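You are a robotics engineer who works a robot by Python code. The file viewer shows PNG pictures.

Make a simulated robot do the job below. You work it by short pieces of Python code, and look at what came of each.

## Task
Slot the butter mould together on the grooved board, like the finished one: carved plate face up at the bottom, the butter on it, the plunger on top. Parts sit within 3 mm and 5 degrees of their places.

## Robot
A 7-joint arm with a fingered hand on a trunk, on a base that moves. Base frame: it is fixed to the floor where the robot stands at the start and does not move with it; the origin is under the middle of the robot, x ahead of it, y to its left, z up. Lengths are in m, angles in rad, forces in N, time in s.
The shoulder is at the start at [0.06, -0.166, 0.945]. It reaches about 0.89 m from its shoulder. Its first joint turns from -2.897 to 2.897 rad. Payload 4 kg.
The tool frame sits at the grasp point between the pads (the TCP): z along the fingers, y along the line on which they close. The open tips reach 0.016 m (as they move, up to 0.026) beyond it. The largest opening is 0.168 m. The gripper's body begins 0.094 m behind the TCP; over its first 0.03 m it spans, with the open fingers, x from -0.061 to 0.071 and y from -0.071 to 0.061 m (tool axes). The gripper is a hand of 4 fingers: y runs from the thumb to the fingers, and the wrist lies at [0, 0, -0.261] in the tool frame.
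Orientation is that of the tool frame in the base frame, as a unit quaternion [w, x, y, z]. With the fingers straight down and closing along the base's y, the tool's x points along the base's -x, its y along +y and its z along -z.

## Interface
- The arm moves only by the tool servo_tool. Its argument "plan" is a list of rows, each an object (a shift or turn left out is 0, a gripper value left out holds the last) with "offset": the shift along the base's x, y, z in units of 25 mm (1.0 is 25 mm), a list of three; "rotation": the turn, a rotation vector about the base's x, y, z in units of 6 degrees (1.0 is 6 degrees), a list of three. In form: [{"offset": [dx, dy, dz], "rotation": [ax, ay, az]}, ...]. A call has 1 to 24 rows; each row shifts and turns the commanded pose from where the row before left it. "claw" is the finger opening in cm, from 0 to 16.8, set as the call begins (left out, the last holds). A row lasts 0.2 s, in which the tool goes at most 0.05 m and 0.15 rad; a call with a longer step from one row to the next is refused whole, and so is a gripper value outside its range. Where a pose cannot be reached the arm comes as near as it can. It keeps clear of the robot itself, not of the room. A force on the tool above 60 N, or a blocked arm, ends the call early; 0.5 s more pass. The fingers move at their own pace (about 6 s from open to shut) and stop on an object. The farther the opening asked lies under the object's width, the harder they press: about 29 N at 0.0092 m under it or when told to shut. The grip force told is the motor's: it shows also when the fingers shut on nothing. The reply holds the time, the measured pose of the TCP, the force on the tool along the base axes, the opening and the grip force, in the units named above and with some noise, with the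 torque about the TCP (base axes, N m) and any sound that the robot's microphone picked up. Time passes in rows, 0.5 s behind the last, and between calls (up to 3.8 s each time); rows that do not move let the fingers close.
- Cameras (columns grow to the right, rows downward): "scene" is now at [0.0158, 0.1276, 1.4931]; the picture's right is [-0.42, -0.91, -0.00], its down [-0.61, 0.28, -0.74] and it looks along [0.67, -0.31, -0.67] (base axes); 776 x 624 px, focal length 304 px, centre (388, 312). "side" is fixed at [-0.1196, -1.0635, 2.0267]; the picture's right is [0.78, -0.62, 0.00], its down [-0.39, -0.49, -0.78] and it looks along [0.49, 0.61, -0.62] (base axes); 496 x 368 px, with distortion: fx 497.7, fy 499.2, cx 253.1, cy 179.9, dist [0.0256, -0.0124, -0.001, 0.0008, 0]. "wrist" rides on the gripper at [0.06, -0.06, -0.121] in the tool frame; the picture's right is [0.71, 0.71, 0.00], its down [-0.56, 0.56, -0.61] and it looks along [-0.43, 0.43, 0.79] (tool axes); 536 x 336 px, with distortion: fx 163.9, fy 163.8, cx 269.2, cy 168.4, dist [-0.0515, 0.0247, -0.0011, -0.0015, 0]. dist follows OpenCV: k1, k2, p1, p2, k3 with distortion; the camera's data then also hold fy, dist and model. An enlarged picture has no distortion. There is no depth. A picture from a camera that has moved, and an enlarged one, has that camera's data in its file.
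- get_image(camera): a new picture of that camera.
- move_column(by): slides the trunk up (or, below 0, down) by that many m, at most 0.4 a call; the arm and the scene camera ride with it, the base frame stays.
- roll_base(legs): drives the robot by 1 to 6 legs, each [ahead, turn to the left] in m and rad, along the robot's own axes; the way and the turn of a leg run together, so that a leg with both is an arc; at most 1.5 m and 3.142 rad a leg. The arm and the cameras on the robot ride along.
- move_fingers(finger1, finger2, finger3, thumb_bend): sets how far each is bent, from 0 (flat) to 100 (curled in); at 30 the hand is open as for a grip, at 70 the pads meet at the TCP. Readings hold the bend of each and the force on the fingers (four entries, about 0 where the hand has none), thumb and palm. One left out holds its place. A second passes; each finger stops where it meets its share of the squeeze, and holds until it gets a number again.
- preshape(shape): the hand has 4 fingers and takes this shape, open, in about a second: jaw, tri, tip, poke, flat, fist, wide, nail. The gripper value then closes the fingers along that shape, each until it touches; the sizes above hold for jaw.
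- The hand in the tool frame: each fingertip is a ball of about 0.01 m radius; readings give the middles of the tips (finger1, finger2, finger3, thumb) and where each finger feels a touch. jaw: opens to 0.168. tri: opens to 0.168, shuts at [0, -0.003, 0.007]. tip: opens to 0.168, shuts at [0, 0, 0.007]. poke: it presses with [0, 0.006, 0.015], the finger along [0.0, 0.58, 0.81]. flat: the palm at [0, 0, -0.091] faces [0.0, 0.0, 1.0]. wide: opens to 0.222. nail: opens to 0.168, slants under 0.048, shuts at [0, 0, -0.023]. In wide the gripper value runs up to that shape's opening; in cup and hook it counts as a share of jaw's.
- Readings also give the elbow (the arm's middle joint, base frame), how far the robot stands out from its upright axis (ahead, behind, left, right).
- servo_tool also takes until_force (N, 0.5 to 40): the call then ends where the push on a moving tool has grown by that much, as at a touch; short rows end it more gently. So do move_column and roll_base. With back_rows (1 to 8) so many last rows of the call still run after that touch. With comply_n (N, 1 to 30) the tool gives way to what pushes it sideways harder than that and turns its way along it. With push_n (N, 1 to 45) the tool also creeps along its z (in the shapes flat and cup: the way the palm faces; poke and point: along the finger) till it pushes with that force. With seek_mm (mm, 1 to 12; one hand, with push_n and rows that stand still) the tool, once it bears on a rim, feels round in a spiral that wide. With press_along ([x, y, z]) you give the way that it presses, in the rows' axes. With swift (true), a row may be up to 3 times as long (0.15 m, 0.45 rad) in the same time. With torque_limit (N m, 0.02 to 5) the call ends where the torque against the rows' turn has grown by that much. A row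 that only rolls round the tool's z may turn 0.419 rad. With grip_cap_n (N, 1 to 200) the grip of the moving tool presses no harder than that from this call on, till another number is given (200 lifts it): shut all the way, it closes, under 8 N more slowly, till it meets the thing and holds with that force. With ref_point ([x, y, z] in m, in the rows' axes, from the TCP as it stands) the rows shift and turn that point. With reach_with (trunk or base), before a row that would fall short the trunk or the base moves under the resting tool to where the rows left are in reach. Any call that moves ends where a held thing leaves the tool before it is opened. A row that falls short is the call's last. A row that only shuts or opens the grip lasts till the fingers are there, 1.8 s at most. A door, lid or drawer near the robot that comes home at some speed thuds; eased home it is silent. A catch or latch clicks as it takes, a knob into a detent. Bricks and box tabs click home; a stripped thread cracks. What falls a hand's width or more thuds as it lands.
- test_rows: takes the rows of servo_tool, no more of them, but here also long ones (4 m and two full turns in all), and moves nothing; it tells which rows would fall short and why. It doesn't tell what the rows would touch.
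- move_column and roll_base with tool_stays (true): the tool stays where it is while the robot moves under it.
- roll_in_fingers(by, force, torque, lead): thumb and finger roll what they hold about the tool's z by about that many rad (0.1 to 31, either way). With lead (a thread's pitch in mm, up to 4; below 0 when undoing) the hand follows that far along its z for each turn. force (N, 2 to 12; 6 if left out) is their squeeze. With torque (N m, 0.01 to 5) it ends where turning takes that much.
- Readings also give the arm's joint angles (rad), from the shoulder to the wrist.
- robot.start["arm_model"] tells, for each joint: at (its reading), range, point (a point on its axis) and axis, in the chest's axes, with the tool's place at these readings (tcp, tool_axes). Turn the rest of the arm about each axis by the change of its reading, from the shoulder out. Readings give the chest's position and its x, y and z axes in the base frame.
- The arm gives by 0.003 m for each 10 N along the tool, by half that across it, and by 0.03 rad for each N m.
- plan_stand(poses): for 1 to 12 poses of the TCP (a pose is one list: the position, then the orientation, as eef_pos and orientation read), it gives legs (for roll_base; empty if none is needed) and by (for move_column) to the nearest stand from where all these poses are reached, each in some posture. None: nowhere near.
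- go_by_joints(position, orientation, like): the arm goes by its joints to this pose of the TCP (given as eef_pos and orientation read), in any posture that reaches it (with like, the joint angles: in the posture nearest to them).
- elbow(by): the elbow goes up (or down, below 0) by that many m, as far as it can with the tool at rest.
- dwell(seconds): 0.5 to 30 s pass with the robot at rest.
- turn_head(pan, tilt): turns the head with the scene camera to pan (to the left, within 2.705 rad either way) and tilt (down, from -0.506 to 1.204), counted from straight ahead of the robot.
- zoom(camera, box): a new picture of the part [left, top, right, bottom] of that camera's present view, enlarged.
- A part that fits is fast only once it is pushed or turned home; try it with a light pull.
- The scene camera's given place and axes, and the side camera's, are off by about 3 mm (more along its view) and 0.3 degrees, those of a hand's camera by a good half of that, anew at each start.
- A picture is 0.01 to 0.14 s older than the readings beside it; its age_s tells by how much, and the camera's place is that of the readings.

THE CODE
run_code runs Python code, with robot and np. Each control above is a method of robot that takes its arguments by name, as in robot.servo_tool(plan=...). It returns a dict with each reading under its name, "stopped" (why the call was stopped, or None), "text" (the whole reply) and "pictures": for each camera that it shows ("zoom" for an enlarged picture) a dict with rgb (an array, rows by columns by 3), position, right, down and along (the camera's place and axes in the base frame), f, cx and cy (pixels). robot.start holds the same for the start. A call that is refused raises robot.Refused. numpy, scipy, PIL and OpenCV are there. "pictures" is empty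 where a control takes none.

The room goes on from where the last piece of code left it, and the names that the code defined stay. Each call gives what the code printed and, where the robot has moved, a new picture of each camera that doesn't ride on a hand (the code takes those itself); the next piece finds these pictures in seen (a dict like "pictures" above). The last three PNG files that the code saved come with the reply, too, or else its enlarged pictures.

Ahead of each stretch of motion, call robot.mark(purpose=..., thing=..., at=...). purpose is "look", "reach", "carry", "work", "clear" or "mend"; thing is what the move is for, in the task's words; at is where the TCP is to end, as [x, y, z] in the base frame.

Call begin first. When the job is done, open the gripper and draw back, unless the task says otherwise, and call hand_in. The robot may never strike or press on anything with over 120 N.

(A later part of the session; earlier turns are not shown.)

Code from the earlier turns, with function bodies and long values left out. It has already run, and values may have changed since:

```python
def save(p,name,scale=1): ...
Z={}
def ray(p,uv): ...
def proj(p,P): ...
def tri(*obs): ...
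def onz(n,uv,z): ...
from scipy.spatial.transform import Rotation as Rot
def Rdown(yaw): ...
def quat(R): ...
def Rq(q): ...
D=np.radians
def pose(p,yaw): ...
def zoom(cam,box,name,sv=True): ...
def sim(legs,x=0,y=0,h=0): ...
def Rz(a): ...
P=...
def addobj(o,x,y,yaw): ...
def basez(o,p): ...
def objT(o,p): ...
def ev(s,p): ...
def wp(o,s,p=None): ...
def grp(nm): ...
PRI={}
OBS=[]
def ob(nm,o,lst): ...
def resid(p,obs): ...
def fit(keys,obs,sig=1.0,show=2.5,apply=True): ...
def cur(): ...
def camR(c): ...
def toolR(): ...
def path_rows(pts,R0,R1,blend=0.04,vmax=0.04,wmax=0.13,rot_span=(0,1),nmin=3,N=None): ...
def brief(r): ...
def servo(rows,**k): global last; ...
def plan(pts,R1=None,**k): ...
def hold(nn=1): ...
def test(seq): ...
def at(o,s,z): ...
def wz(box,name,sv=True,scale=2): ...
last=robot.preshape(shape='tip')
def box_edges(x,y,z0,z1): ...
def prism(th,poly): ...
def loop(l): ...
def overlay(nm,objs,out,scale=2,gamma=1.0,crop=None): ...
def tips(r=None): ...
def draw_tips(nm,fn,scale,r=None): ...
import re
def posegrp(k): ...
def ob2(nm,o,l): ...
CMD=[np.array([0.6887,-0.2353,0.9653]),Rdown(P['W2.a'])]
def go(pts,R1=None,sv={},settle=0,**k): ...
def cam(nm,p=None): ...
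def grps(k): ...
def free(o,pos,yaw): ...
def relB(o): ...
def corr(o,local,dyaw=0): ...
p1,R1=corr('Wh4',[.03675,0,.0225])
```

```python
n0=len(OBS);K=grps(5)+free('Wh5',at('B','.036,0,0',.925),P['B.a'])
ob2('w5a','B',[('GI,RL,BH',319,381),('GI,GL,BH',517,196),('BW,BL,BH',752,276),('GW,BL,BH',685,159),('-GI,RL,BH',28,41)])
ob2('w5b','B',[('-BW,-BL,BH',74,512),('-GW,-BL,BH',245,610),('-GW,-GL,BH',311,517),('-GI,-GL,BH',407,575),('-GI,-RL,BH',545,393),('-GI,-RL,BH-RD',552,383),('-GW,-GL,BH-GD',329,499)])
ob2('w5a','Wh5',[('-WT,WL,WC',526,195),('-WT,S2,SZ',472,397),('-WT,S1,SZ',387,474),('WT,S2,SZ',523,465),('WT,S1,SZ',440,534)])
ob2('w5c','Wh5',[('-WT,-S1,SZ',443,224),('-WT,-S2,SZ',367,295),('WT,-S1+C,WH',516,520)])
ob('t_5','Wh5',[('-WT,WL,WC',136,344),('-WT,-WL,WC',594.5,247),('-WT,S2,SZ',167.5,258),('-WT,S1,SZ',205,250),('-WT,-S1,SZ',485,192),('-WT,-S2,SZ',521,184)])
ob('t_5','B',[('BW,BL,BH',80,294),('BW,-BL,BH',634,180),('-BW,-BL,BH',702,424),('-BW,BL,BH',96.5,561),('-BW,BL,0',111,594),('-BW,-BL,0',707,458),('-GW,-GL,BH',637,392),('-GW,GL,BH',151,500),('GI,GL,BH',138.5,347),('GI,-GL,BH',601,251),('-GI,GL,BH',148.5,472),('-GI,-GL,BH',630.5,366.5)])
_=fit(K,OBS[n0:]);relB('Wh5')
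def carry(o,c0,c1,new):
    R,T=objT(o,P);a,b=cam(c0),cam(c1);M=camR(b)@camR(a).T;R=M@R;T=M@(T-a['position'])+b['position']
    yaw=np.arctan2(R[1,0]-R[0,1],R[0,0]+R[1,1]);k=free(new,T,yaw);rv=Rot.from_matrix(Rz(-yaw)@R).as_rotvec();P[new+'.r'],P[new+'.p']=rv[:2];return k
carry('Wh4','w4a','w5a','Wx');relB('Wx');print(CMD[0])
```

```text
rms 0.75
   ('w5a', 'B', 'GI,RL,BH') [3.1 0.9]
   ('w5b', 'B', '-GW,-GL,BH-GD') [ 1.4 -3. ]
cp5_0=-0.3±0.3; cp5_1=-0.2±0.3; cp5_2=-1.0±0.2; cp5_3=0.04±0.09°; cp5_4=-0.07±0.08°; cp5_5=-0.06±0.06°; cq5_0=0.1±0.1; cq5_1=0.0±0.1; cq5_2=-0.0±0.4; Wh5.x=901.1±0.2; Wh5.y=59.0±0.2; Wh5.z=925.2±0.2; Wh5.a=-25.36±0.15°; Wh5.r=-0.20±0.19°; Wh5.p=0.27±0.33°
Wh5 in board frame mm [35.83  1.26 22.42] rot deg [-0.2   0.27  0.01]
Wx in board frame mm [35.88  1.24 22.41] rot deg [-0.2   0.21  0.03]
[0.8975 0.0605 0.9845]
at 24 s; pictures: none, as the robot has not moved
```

```python
def dB(b,a,z): return Rz(P['B.a'])@np.array([b,a,z])/1000
go([CMD[0]+dB(1.1,-1.15,-1.8)],nmin=2)
wz([250,45,400,139],'w6a',False);overlay('w6a',[],'a.png',2,gamma=.8)
zoom('scene',[270,285,350,349],'t_6',False);overlay('t_6',[],'c.png',1)
```

```text
t 24.7 stop None pos [0.8981 0.0583 0.9845] yaw -25.6 z [ 0.0492 -0.0068 -0.9988] F [-0.5, -0.2, -1.0] T [-0.04, 0.01, 0.0] w 0.0086 gf 15.2 chest 1.1057
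at 25 s; pictures: scene, side, a.png, c.png
```

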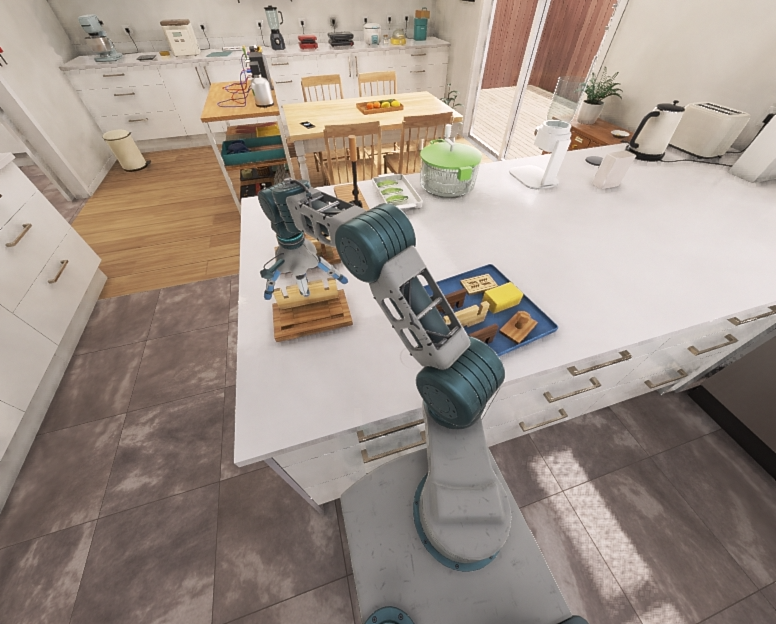

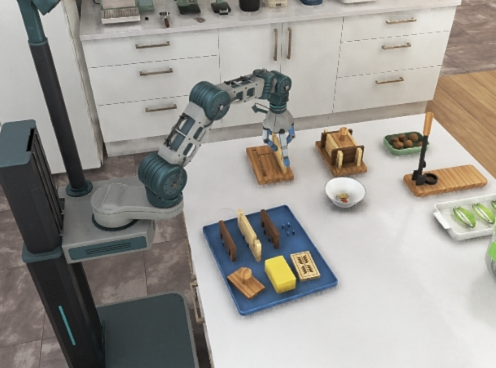

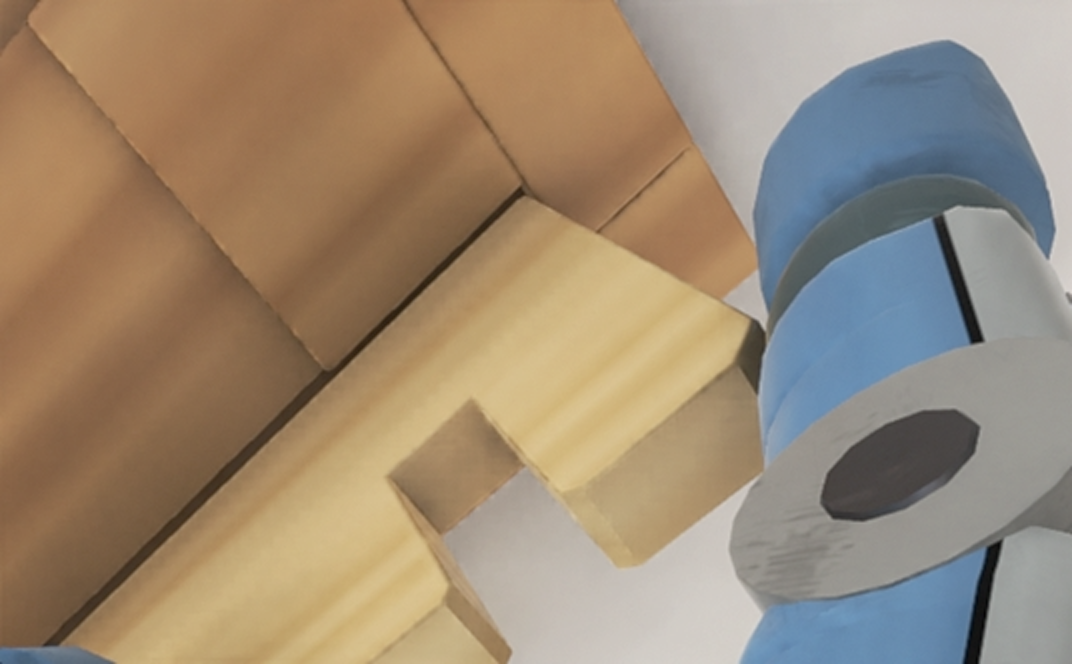

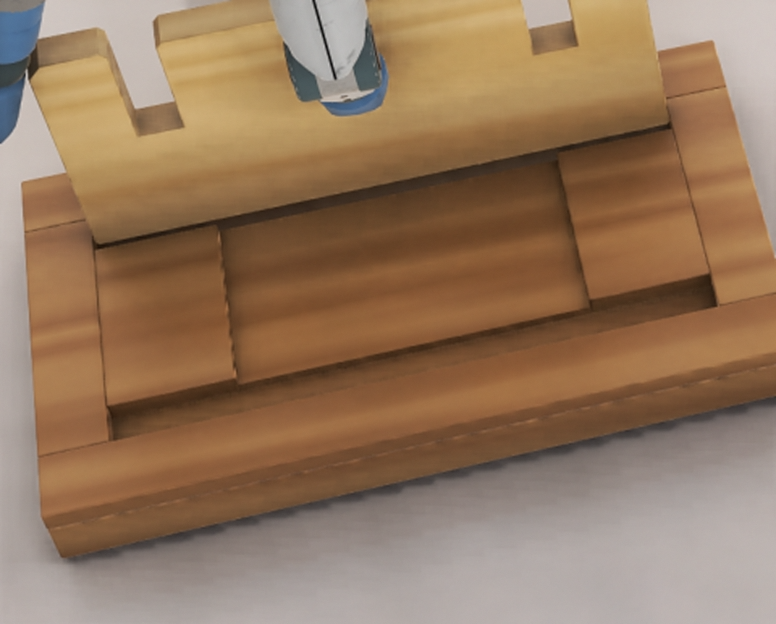

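```python
def down(mm,step=1.5,F=4,lat=(0,0),**k):
    nn=int(np.ceil(mm/step));d=dB(lat[0],lat[1],-mm)/nn
    r=servo([dict(offset=(d/.025).tolist())]*nn,until_force=F,**k)
    if r['stopped']: CMD[0]=np.array(r['eef_pos'],float)
    else: CMD[0]=CMD[0]+d*nn
    return r
r=down(12);print(r['text'])
wz([250,45,400,139],'w7a',False);overlay('w7a',[],'a.png',2,gamma=.8)
zoom('scene',[262,266,362,346],'t_7',False);free('Wx',wp('B','.03675,0,BH-.007'),P['B.a']);overlay('t_7',['Wx'],'c.png',1)
```

```text
t 26.3 stop stopped in row 6: the force on the tool changed by as much as was asked; the commanded pose now lies on the row's line, as far along as the tool got pos [0.8986 0.0583 0.9789] yaw -25.53 z [ 0.0503 -0.0085 -0.9987] F [-0.2, 1.6, 0.7] T [-0.01, -0.01, 0.0] w 0.0078 gf 14.8 chest 1.1056
time_s: 26.3
eef_pos: [0.8986, 0.0583, 0.9789]
orientation: [0.017, 0.845, 0.533, 0.019]
force: [-0.2, 1.6, 0.7]
torque: [-0.01, -0.01, 0.0]
grip_width: 0.0078
grasp_force: 14.8
shape: tip
bend: [26.0, 68.0, 17.0, 69.0]
finger forces: [0.7, 14.3, 0.0, 0.1, 14.1, 0.0]
fingertips: [[0.0991, 0.0003, 0.0051], [-0.0001, 0.0131, 0.0056], [-0.1086, -0.0003, 0.0005], [-0.0001, -0.0109, 0.0059]]
touch: [[0.085, -0.0007, -0.008], [0.0, 0.0077, 0.0061], -, [0.0, -0.0038, 0.0069]]
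joint angles: [0.298, -0.801, 0.688, 1.164, 0.037, 1.237, 0.482]
elbow: [0.6015, 0.0425, 1.2838]
joints allow a turn about the tool's z of: [2.618, -3.491]
trunk travel left (down, up): [-0.589, 0.001]
robot x, y, heading: [0.2273, 0.1643, -0.433]
stands out: [0.717, 0.26, 0.295, 0.267]
chest position: [0.2272, 0.1656, 1.1056]
chest axes: [[0.9084, -0.4182, 0.0], [0.4182, 0.9084, -0.0003], [0.0001, 0.0002, 1.0]]
head pan, tilt: [-0.3, 0.85]
stopped in row 6: the force on the tool changed by as much as was asked; the commanded pose now lies on the row's line, as far along as the tool got
at 26 s; pictures: scene, side, a.png, c.png
```

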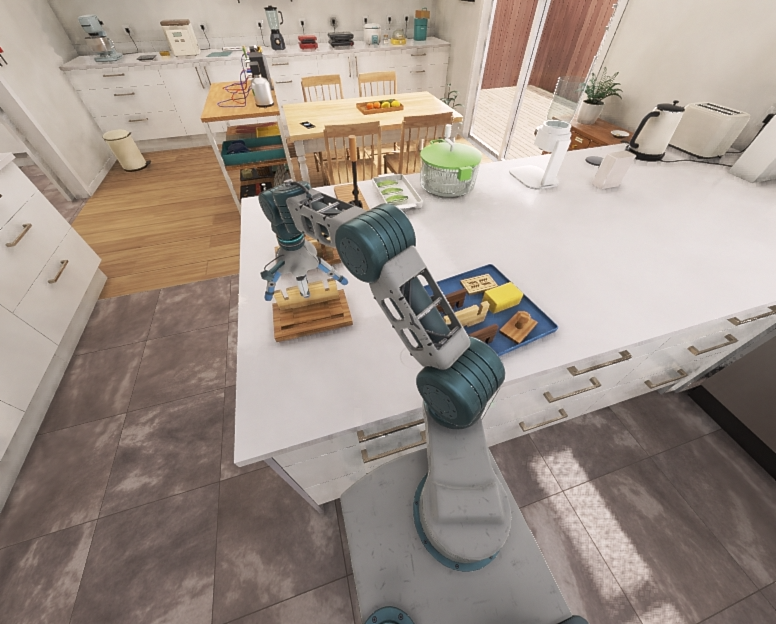

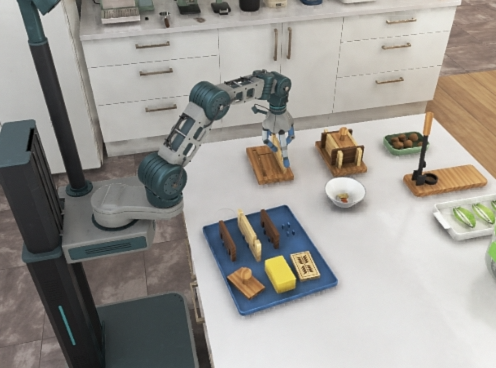

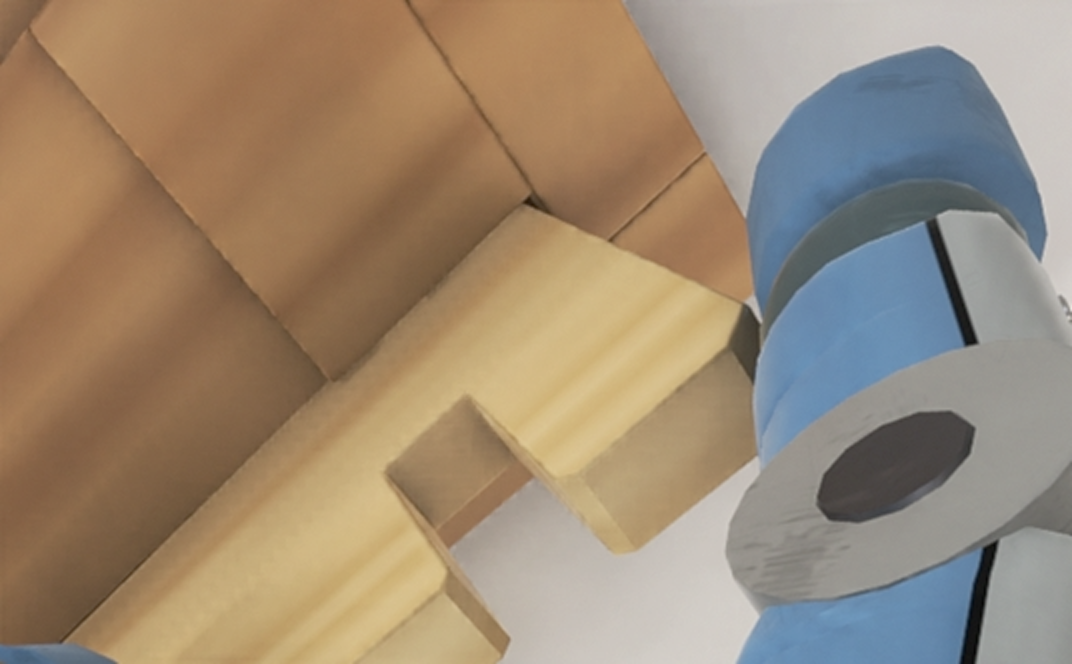

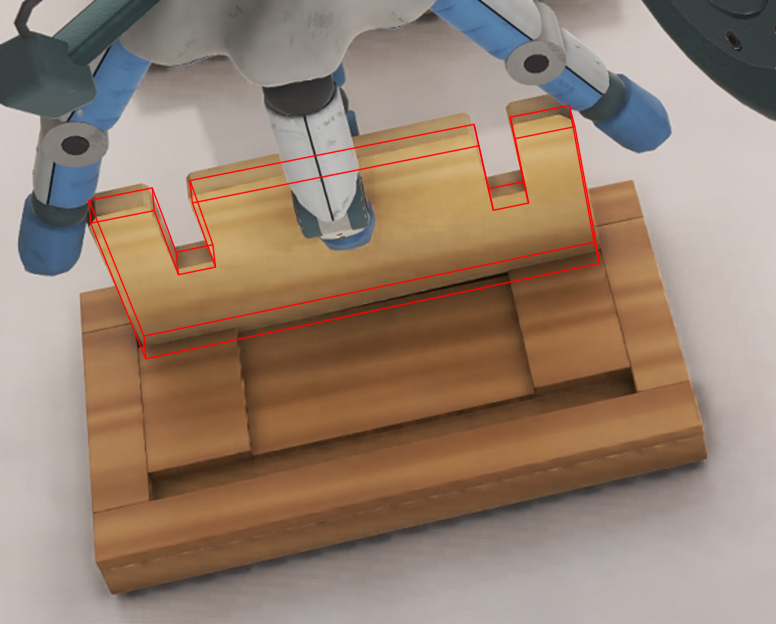

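```python
zoom('scene',[325,288,350,308],'t_7r');zoom('scene',[268,300,293,320],'t_7l');p=zoom('side',[270,158,300,182],'d_7',False);save(p,'c.png',2)
```

```text
at 26 s; pictures: t_7r.png, t_7l.png, c.png
```

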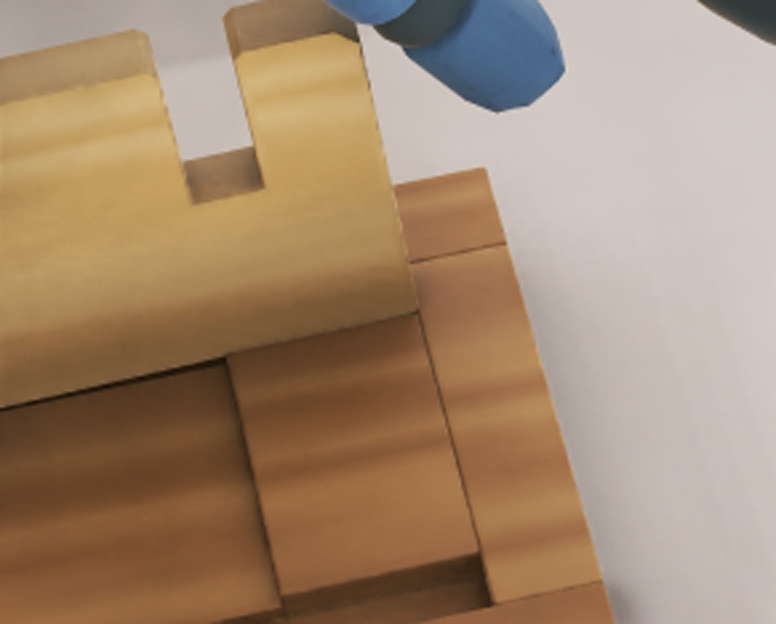

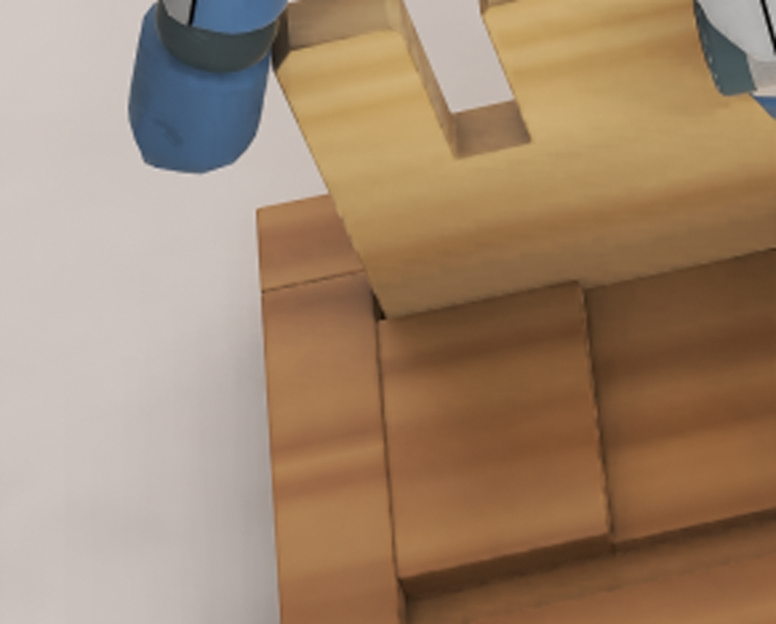

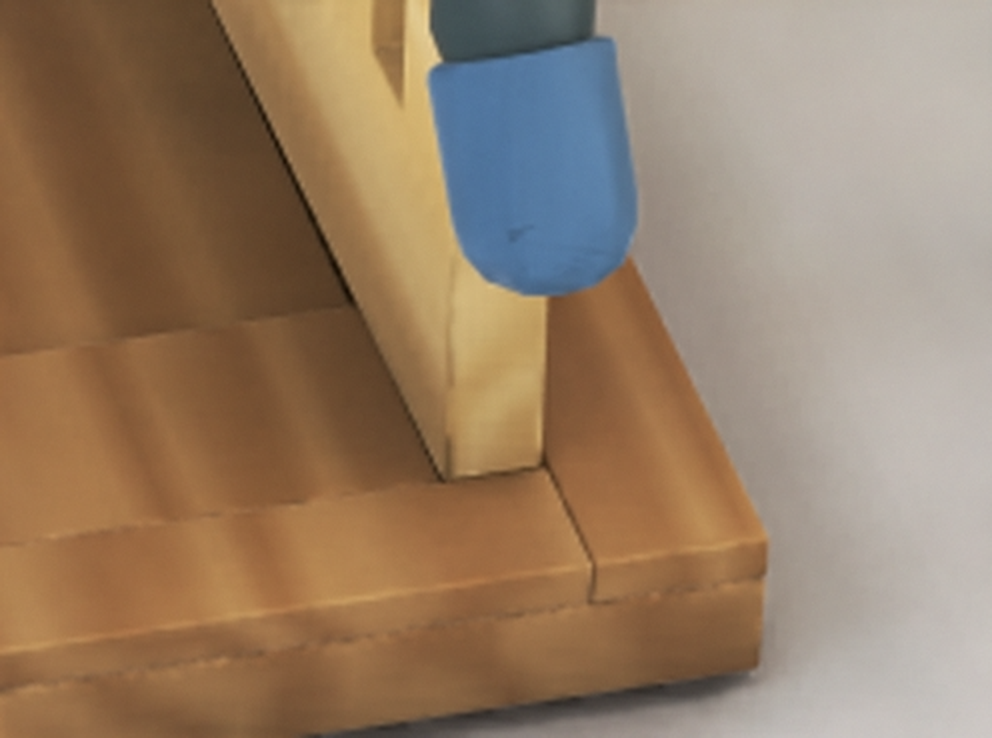

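```python
CMD[0]=np.array([0.8980,0.0590,0.9789])
ax=Rz(P['B.a'])[:,0]
def rowsB(lst):
    return [dict(offset=(dB(*d)/.025).tolist(),rotation=(Rz(P['B.a'])@np.array(w)/6).tolist()) for d,w in lst]
def run(rows,**k):
    p0=CMD[0].copy();r=servo(rows,**k)
    X=np.cumsum([np.zeros(3)]+[np.array(x['offset'])*.025 for x in rows],axis=0)+p0
    W=np.cumsum([np.zeros(3)]+[np.array(x.get('rotation',[0,0,0]))*D(6) for x in rows],axis=0)
    s=len(rows)
    if r['stopped']:
        ss=np.linspace(0,len(rows),200);XX=np.c_[[np.interp(ss,np.arange(len(X)),X[:,j]) for j in range(3)]].T
        s=ss[np.argmin(np.linalg.norm(XX-np.array(r['eef_pos']),axis=1))]
    CMD[0]=np.array([np.interp(s,np.arange(len(X)),X[:,j]) for j in range(3)])
    CMD[1]=Rot.from_rotvec([np.interp(s,np.arange(len(X)),W[:,j]) for j in range(3)]).as_matrix()@CMD[1]
    return r
run(rowsB([((0,1.0,.4),(0,0,0))]+[((0,-.4,-.9),(.4,0,0))]*3+[((0,0,-1),(0,0,0))]*4),until_force=5)
zoom('scene',[262,266,362,346],'t_8',False);overlay('t_8',['Wx'],'c.png',1)
wz([250,45,400,139],'w8a',False);overlay('w8a',['Wx'],'a.png',2,gamma=.8)
```

```text
t 27.9 stop stopped in row 5: the force on the tool changed by as much as was asked; the commanded pose now lies on the row's line, as far along as the tool got pos [0.8989 0.0581 0.9786] yaw -25.88 z [ 0.0644  0.0026 -0.9979] F [1.1, 2.1, 0.0] T [-0.03, -0.01, 0.02] w 0.0078 gf 15.1 chest 1.1056
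at 28 s; pictures: scene, side, c.png, a.png
```

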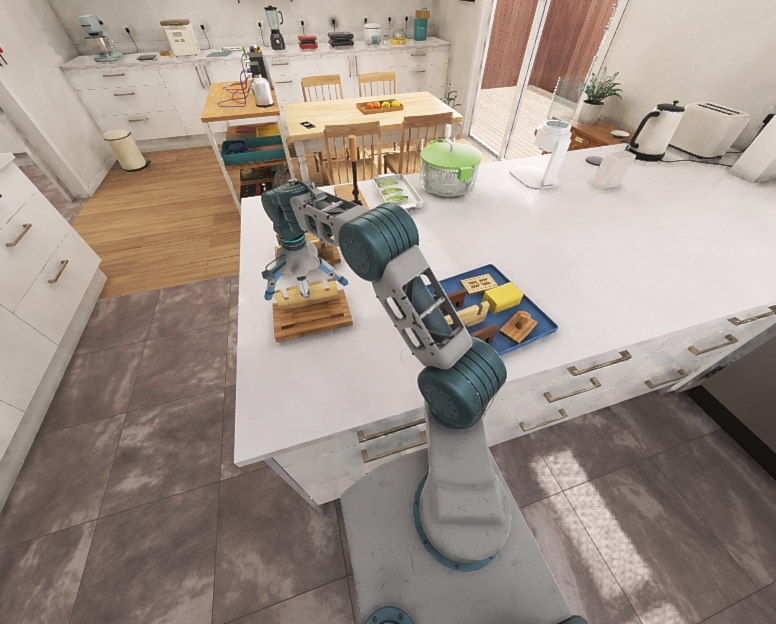

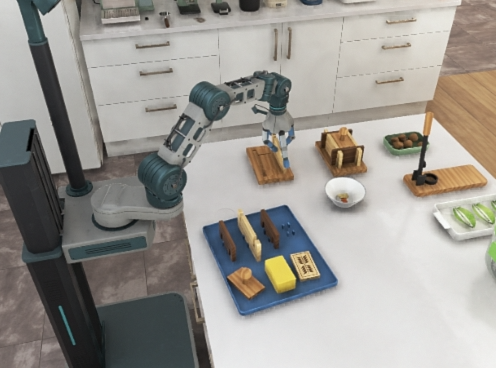

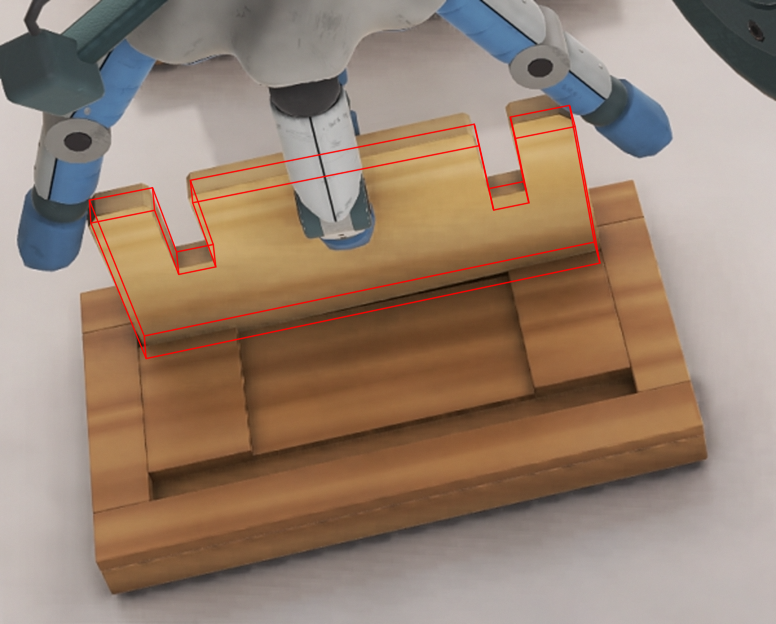

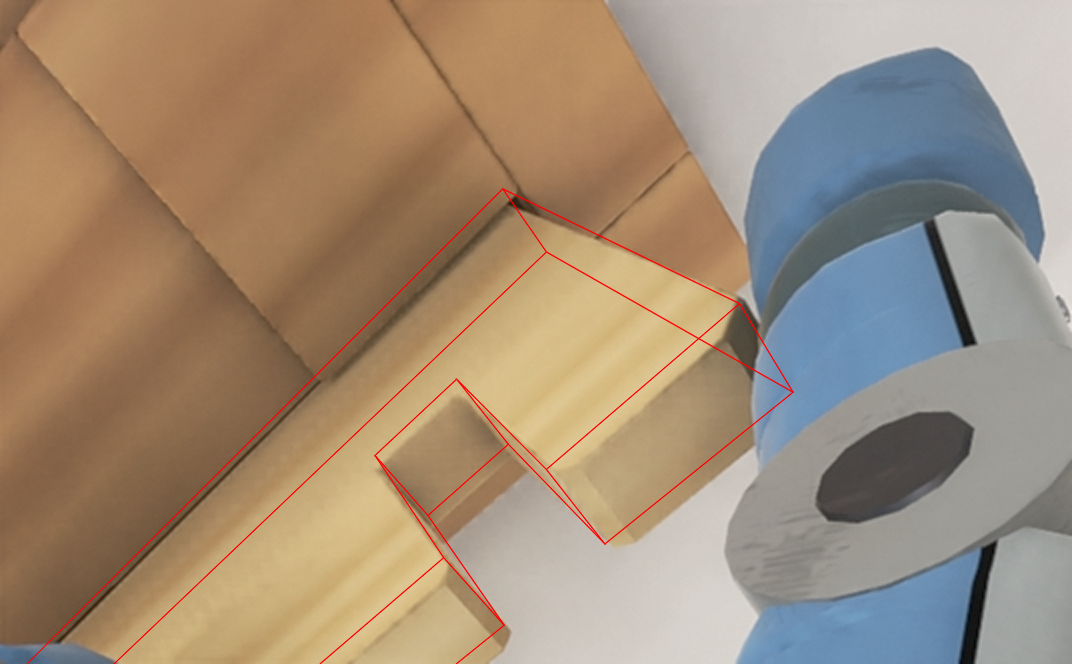

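```python
overlay('w8a',[],'a.png',2,gamma=.8)
wz([150,100,290,215],'w8b',False);overlay('w8b',[],'b.png',2,gamma=.8)
overlay('t_8',[],'c.png',2,crop=(60,80,660,400))
print(CMD[0],last['text'])
```

```text
[0.898  0.059  0.9789] time_s: 27.9
eef_pos: [0.8989, 0.0581, 0.9786]
orientation: [0.016, 0.847, 0.531, 0.028]
force: [1.1, 2.1, 0.0]
torque: [-0.03, -0.01, 0.02]
grip_width: 0.0078
grasp_force: 15.1
shape: tip
bend: [26.0, 68.0, 17.0, 69.0]
finger forces: [0.3, 14.4, 0.1, 0.0, 14.4, 0.0]
fingertips: [[0.0991, 0.0003, 0.0051], [-0.0001, 0.0131, 0.0056], [-0.1086, -0.0003, 0.0005], [-0.0001, -0.0109, 0.0059]]
touch: [[0.0851, 0.0, -0.0068], [-0.0003, 0.0079, 0.0065], -, [-0.0004, -0.0041, 0.0073]]
joint angles: [0.312, -0.805, 0.681, 1.18, -0.009, 1.216, 0.518]
elbow: [0.5967, 0.0403, 1.2868]
joints allow a turn about the tool's z of: [2.618, -3.491]
trunk travel left (down, up): [-0.589, 0.001]
robot x, y, heading: [0.2273, 0.1643, -0.433]
stands out: [0.717, 0.26, 0.295, 0.267]
chest position: [0.2273, 0.1657, 1.1056]
chest axes: [[0.9084, -0.4182, 0.0], [0.4182, 0.9084, -0.0004], [0.0002, 0.0003, 1.0]]
head pan, tilt: [-0.3, 0.85]
stopped in row 5: the force on the tool changed by as much as was asked; the commanded pose now lies on the row's line, as far along as the tool got
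at 28 s; pictures: a.png, b.png, c.png
```

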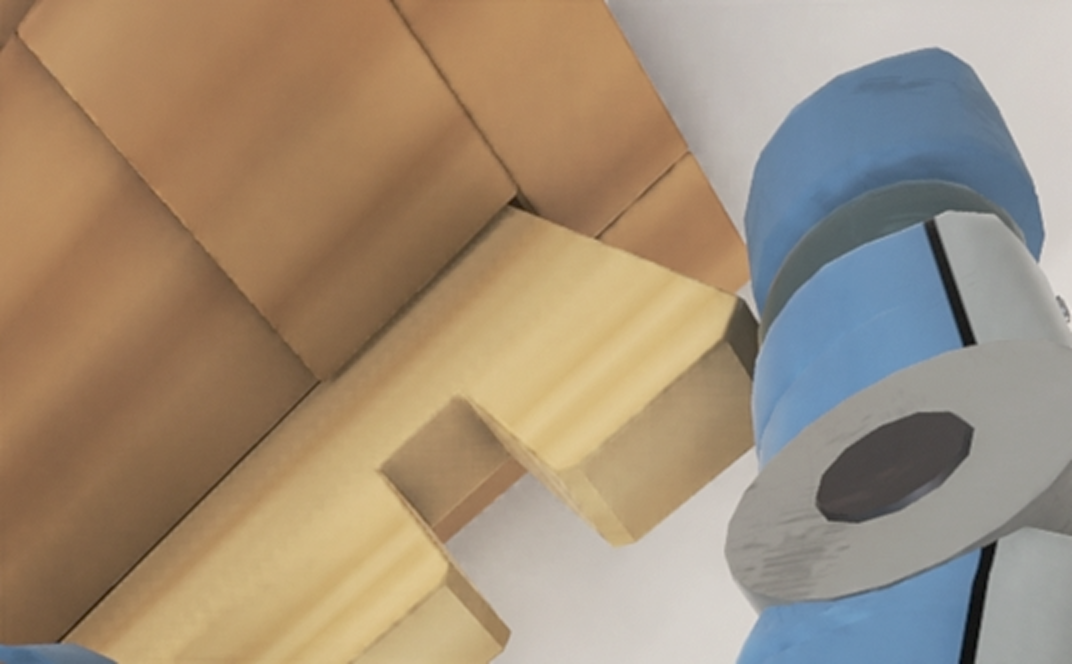

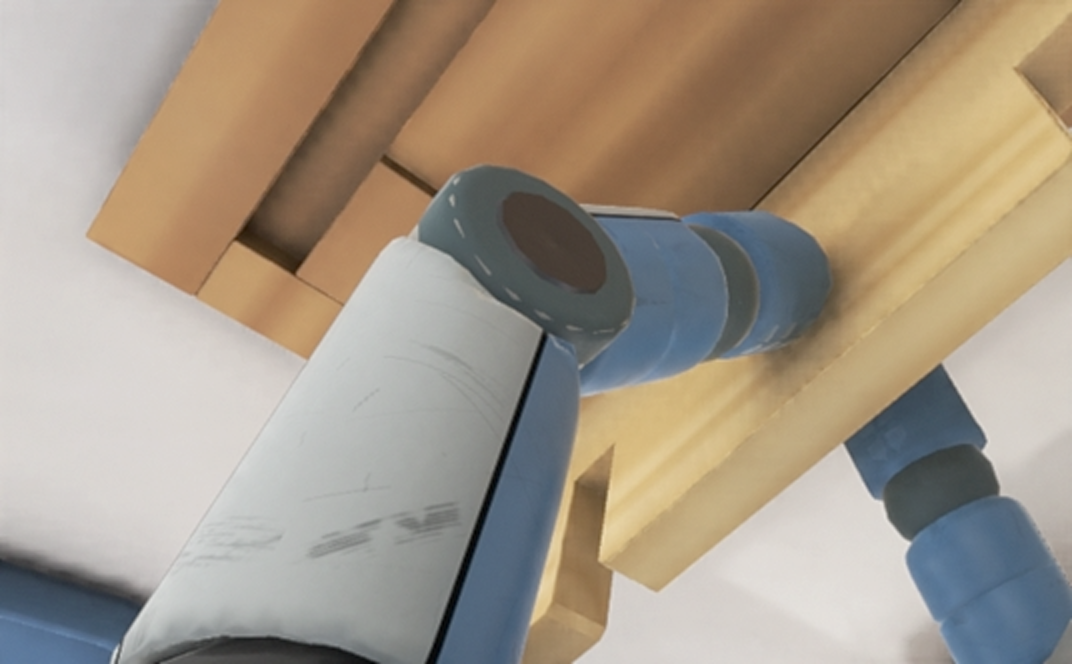

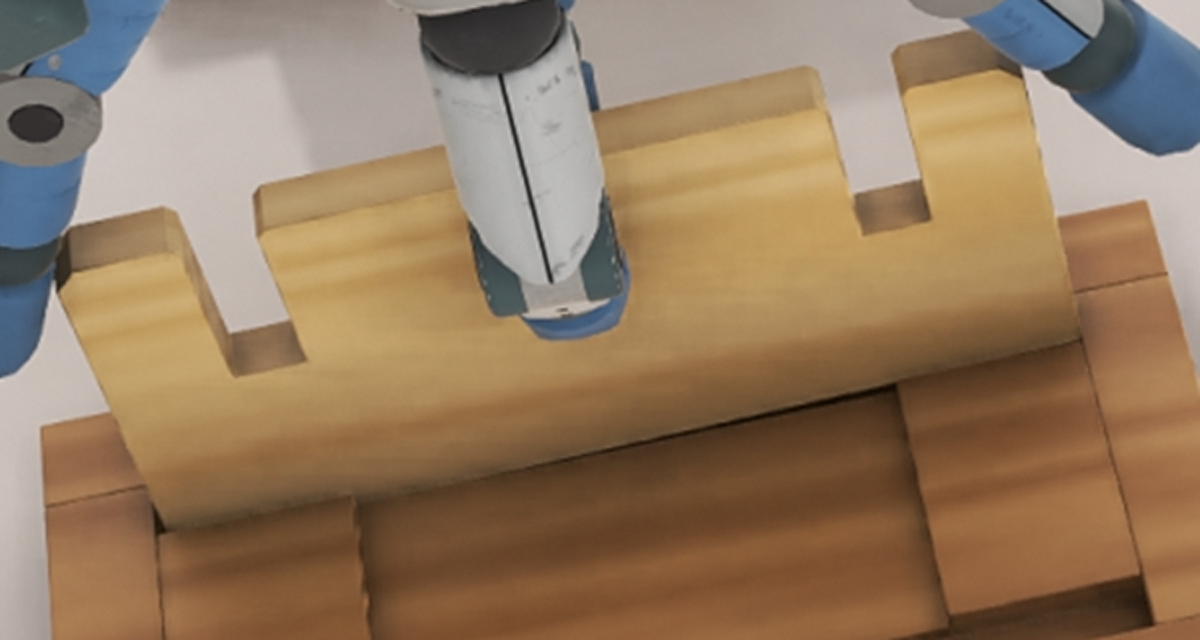

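```python
n0=len(OBS);K=grps(8)+free('Wh8',at('B','.036,0,0',.92),P['B.a'])
def obc(nm,o,l,x0,y0,sc=2): ob(nm,o,[(s,x0+u/sc,y0+v/sc) for s,u,v in l])
ob2('w8a','B',[('GI,RL,BH',322,383),('GI,GL,BH',518,193),('GW,BL,BH',690,151),('-GI,RL,BH',17,32)])
ob2('w8b','B',[('-BW,-BL,BH',85,236),('-GW,-BL,BH',195,296),('-GW,-GL,BH',235,238),('-GI,-GL,BH',295,275),('-GI,-RL,BH',380,161)])
ob2('w8a','Wh8',[('-WT,S2,SZ',461,394),('-WT,S1,SZ',379,470),('WT,S1,SZ',431,529)])
ob2('w8b','Wh8',[('-WT,-S1,SZ',616,443),('-WT,-S2,SZ',576,481),('WT,-S1+C,WH',657,592)])
obc('t_8','Wh8',[('-WT,S2,SZ',235,378),('-WT,S1,SZ',308,361),('-WT,-S1,SZ',862,237),('-WT,-S2,SZ',932,220),('WT,S2,SZ',228,335),('WT,-S1,SZ',853,196)],60,80)
obc('t_8','B',[('BW,BL,BH',40,428),('BW,-BL,BH',1147,199),('GI,GL,BH',158,535),('GI,-GL,BH',1082,340),('GW,BL,BH',45,507),('GW,-BL,BH',1168,273),('GI,RL,BH',352,494),('GI,-RL,BH',897,383)],60,80)
_=fit(K,OBS[n0:]);relB('Wh8')
```

```text
rms 0.59
cp8_0=0.5±0.4; cp8_1=-0.4±0.3; cp8_2=0.2±0.2; cp8_3=0.03±0.10°; cp8_4=0.10±0.09°; cp8_5=-0.13±0.08°; cq8_0=-0.1±0.2; cq8_1=-0.1±0.1; cq8_2=0.1±0.5; Wh8.x=901.4±0.7; Wh8.y=56.0±0.4; Wh8.z=919.4±0.4; Wh8.a=-25.63±0.29°; Wh8.r=-1.92±0.38°; Wh8.p=-0.32±0.96°
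Wh8 in board frame mm [37.33 -1.29 16.65] rot deg [-1.92 -0.32 -0.26]
at 28 s; pictures: none, as the robot has not moved
```

```python
run(rowsB([((0,.4,1.3),(0,0,0)),((-.4,1.4,0),(0,0,.2))]))
zoom('scene',[262,266,362,346],'t_9',False);overlay('t_9',[],'c.png',2,crop=(60,80,660,400))
wz([250,45,400,139],'w9a',False);overlay('w9a',[],'a.png',2,gamma=.8)
```

```text
t 28.8 stop None pos [0.8985 0.0586 0.979 ] yaw -25.98 z [ 0.0623  0.006  -0.998 ] F [-0.3, 0.0, -0.5] T [-0.01, 0.02, 0.03] w 0.0078 gf 15.0 chest 1.1056
at 29 s; pictures: scene, side, c.png, a.png
```

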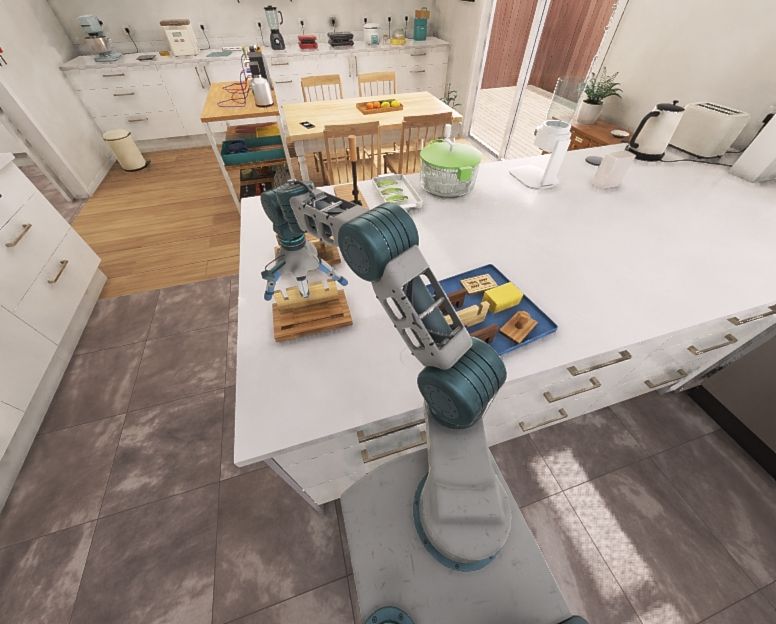

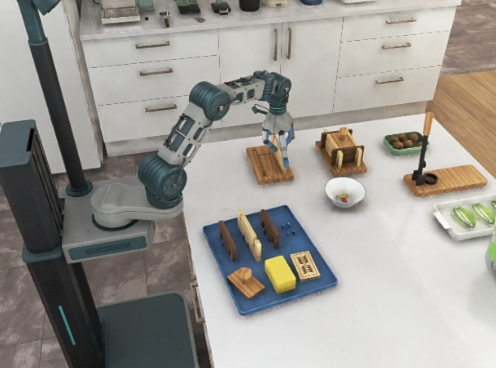

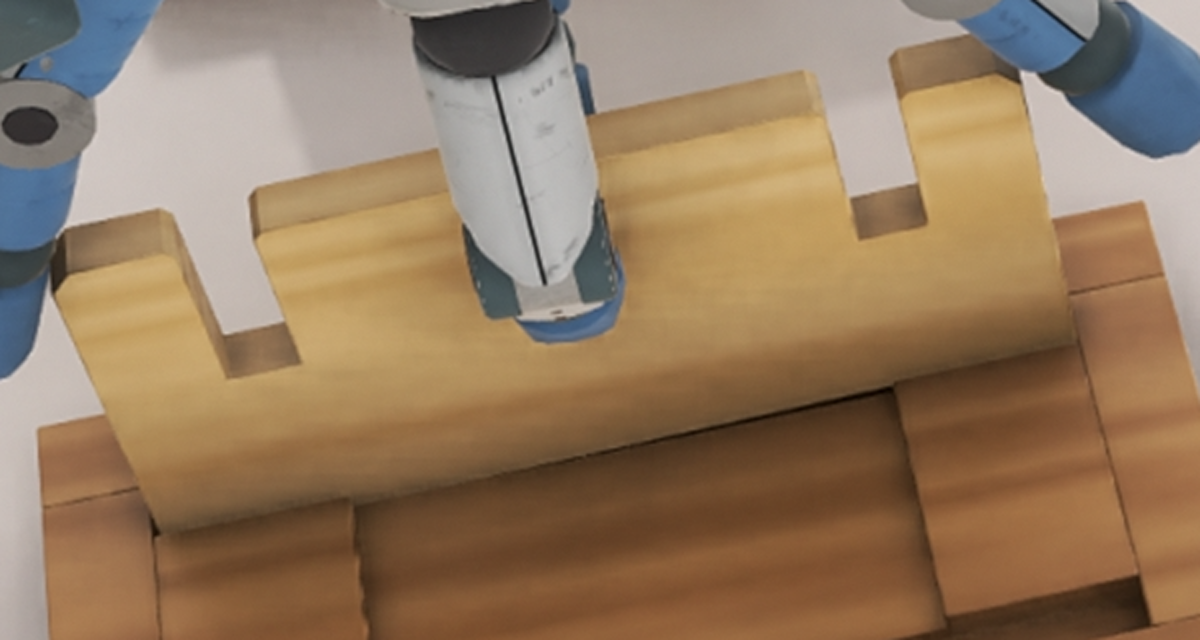

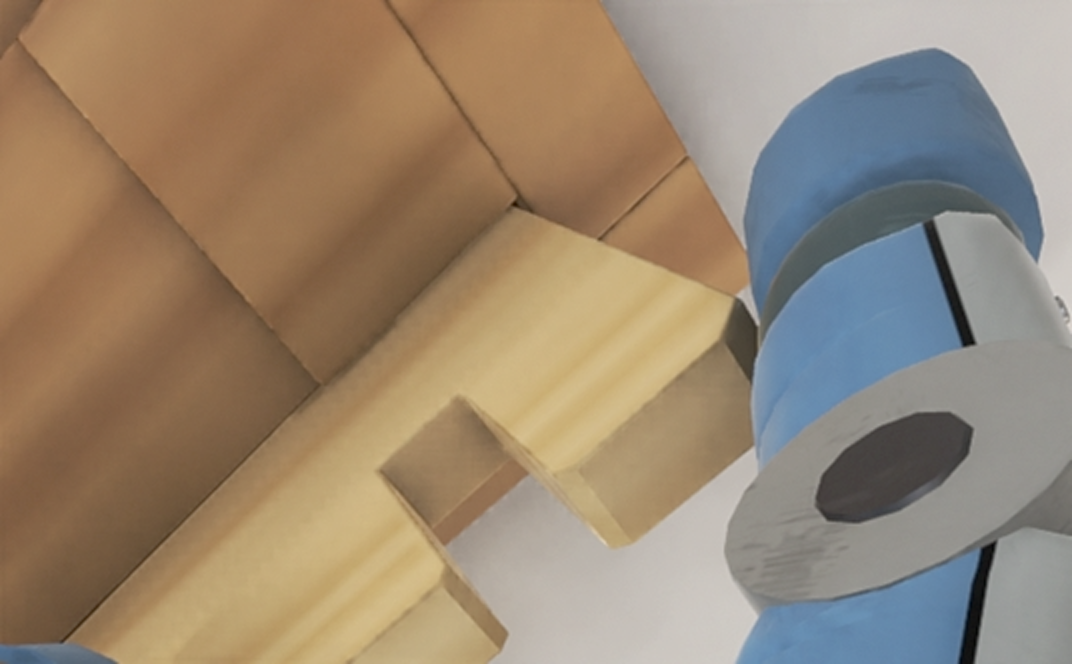

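```python
run(rowsB([((0,-.25,-1.0),(.4,0,0))]*4+[((0,0,-1),(0,0,0))]*4),until_force=6)
zoom('scene',[262,266,362,346],'t_10',False);overlay('t_10',['Wx'],'c.png',2,crop=(60,80,660,400))
wz([250,45,400,139],'w10a',False);overlay('w10a',['Wx'],'a.png',2,gamma=.8)
```

```text
t 31.0 stop stopped in row 8: the force on the tool changed by as much as was asked; the commanded pose now lies on the row's line, as far along as the tool got pos [0.8984 0.0581 0.9764] yaw -25.61 z [ 0.0736  0.037  -0.9966] F [0.0, -0.4, 1.8] T [-0.05, 0.04, 0.01] w 0.0075 gf 15.7 chest 1.1056
at 31 s; pictures: scene, side, c.png, a.png
```

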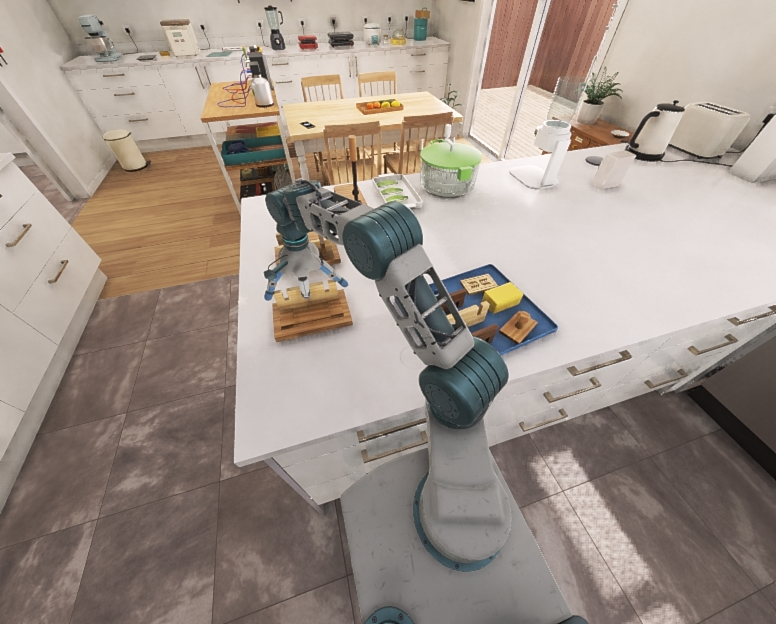

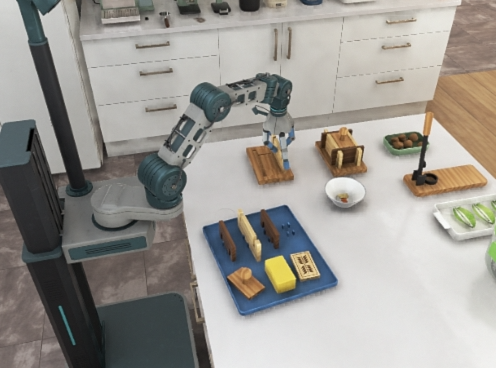

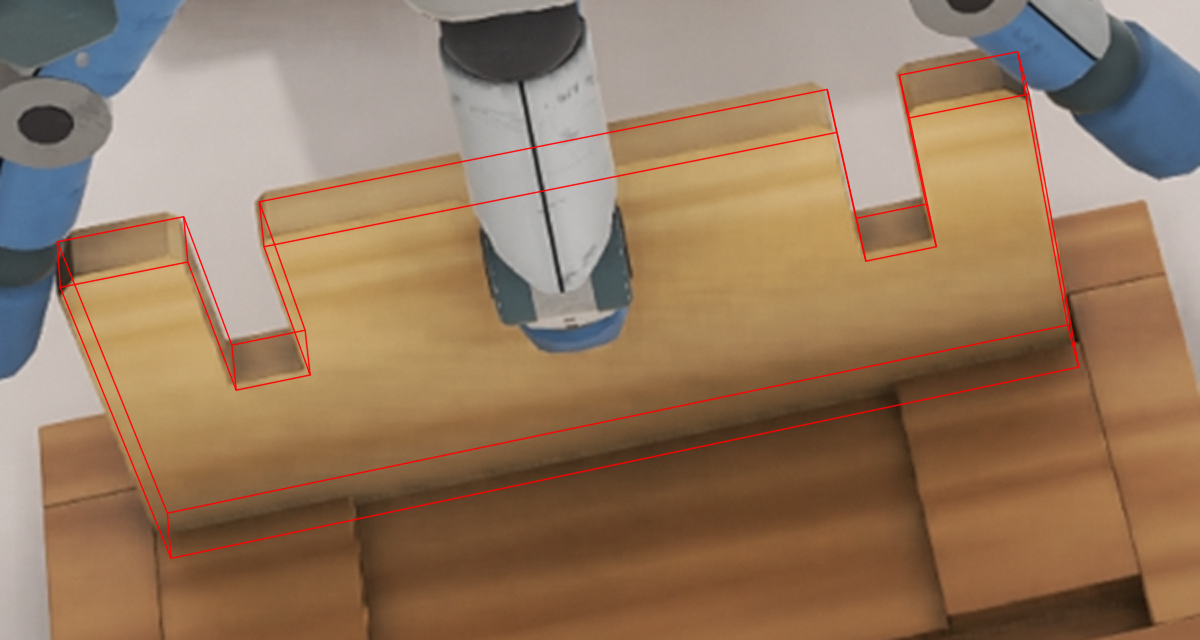

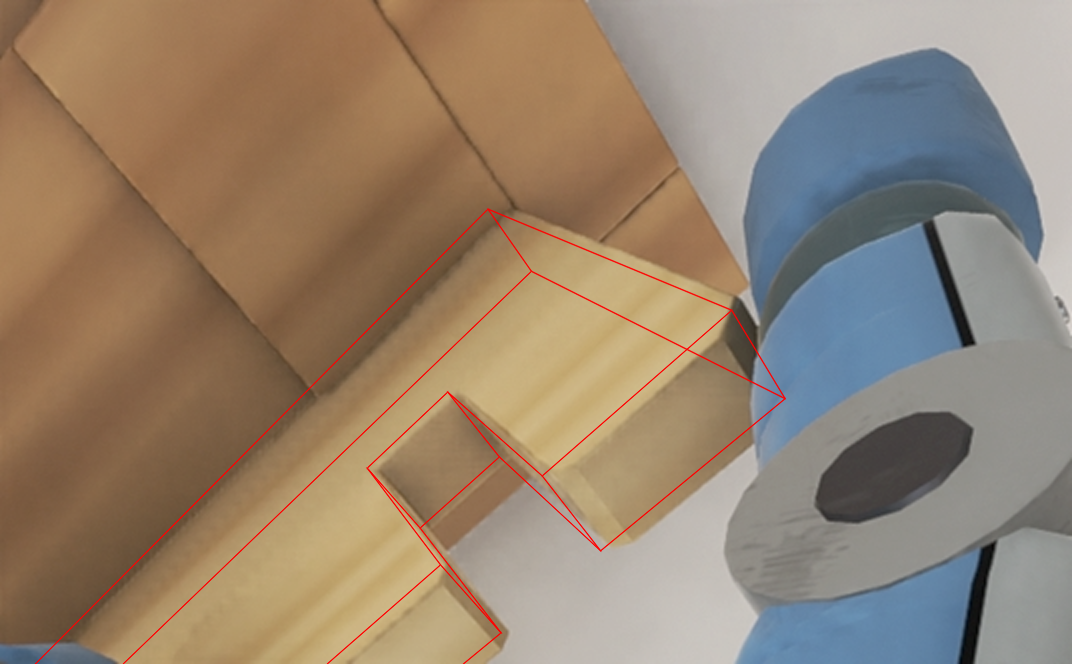

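```python
def tric(*obs):
    A=np.zeros((3,3));b=np.zeros(3);R=[]
    for n_,uv in obs:
        o,d=ray(cam(n_),uv);M=np.eye(3)-np.outer(d,d);A+=M;b+=M@o;R.append((M,o))
    X=np.linalg.solve(A,b);return X,max(np.linalg.norm(M@(X-o)) for M,o in R)
# wrist mount as told
rt=np.array([1,1,0])/2**.5;al=np.array([-.4345,.4345,.789]);al/=np.linalg.norm(al);MR=np.c_[rt,np.cross(al,rt),al];MP=np.array([.06,-.06,-.121])
def toolpose(nm):
    c=Z[nm];R=camR(c)@MR.T;return c['position']-R@MP,R
T,R=toolpose('wrist2');print(T)
for nm,a,b in [('f1 knuckle',(202,246),(803,206)),('thumb knuckle',(462,307),(393,250))]:
    X,e=tric(('t_h2',a),('wrist2',np.array(b)/2));print(nm,(X-T)@R,e)
for nm,uv in [('f1 base',(290,103)),('f1 tip',(80,356)),('f3 tip',(672,172))]:
    o,d=ray(cam('t_h2'),uv);s=-((o-T)@R[:,1])/(d@R[:,1]);print(nm,(o+s*d-T)@R)
T,R=toolpose('wrist1')
for nm,a,b in [('thumb knuckle open',None,None),('f1 knuckle open',(580,401),(750,223))]:
    if a: X,e=tric(('t_hand',a),('wrist1',np.array(b)/2));print(nm,(X-T)@R,e)
RP,TP=objT('P',P)
print('butter corners in plate frame',[((wp('U',s)-TP)@RP).round(4) for s in ['UW,UL,UH','-UW,UL,UH','-UW,-UL,UH']])
X,e=tric(('t_walls',(640,3)),('s_tray',(556,133)));print('tray far right corner',X,(X-TP)@RP,e)
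X,e=tric(('t_walls',(24,205)),('s_tray',(43,177)));print('tray far left corner',X,(X-TP)@RP,e)
print('E2 end',(wp('E2','ET,-EL,EH')-TP)@RP)
def Rtilt(yaw,axis_yaw,deg): return Rot.from_rotvec(D(deg)*Rz(axis_yaw)[:,0]).as_matrix()@Rdown(yaw)
yp=P['P.a']+np.pi/2;yb=P['B.a']+np.pi/2
test([(CMD[0]+[0,0,.06],CMD[1]),(at('P','-.008,0,0',1.02),Rtilt(yp,yp,6)),(at('P','-.008,0,0',.921),Rtilt(yp,yp,6)),(at('P','-.008,0,0',1.03),Rtilt(yp,yp,6)),(at('B','-.008,0,0',1.03),Rtilt(yb,yb,6)),(at('B','-.008,0,0',.935),Rtilt(yb,yb,6))]);print(Rtilt(yp,yp,6))
```

```text
[ 0.689  -0.2384  1.0221]
f1 knuckle [ 0.0838 -0.0093 -0.0554] 0.0005242013957353367
thumb knuckle [ 0.0118 -0.0615 -0.0433] 0.0001220249475025216
f1 base [ 0.0488 -0.     -0.0974]
f1 tip [ 0.125  -0.     -0.0142]
f3 tip [-0.1246 -0.     -0.0134]
f1 knuckle open [ 0.0742 -0.0024 -0.041 ] 0.004180470605880916
butter corners in plate frame [array([-0.0632,  0.0254,  0.0428]), array([-0.117 ,  0.0192,  0.0428]), array([-0.1063, -0.0743,  0.0428])]
tray far right corner [ 0.6513 -0.4799  0.919 ] [ 0.0645 -0.0813  0.0134] 0.0002560204170444792
tray far left corner [ 0.7577 -0.1461  0.9172] [0.0279 0.2671 0.0116] 0.0008877772188594361
E2 end [-0.0522  0.0893  0.0647]
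every row is in reach
fingertips at the last pose, as now bent (base frame): [[0.771, 0.12, 0.94], [0.866, 0.09, 0.928], [0.959, 0.031, 0.923], [0.855, 0.068, 0.928]]
[[-0.9108  0.4016 -0.0957]
 [ 0.3994  0.9158  0.042 ]
 [ 0.1045 -0.     -0.9945]]
at 31 s; pictures: scene, side
```

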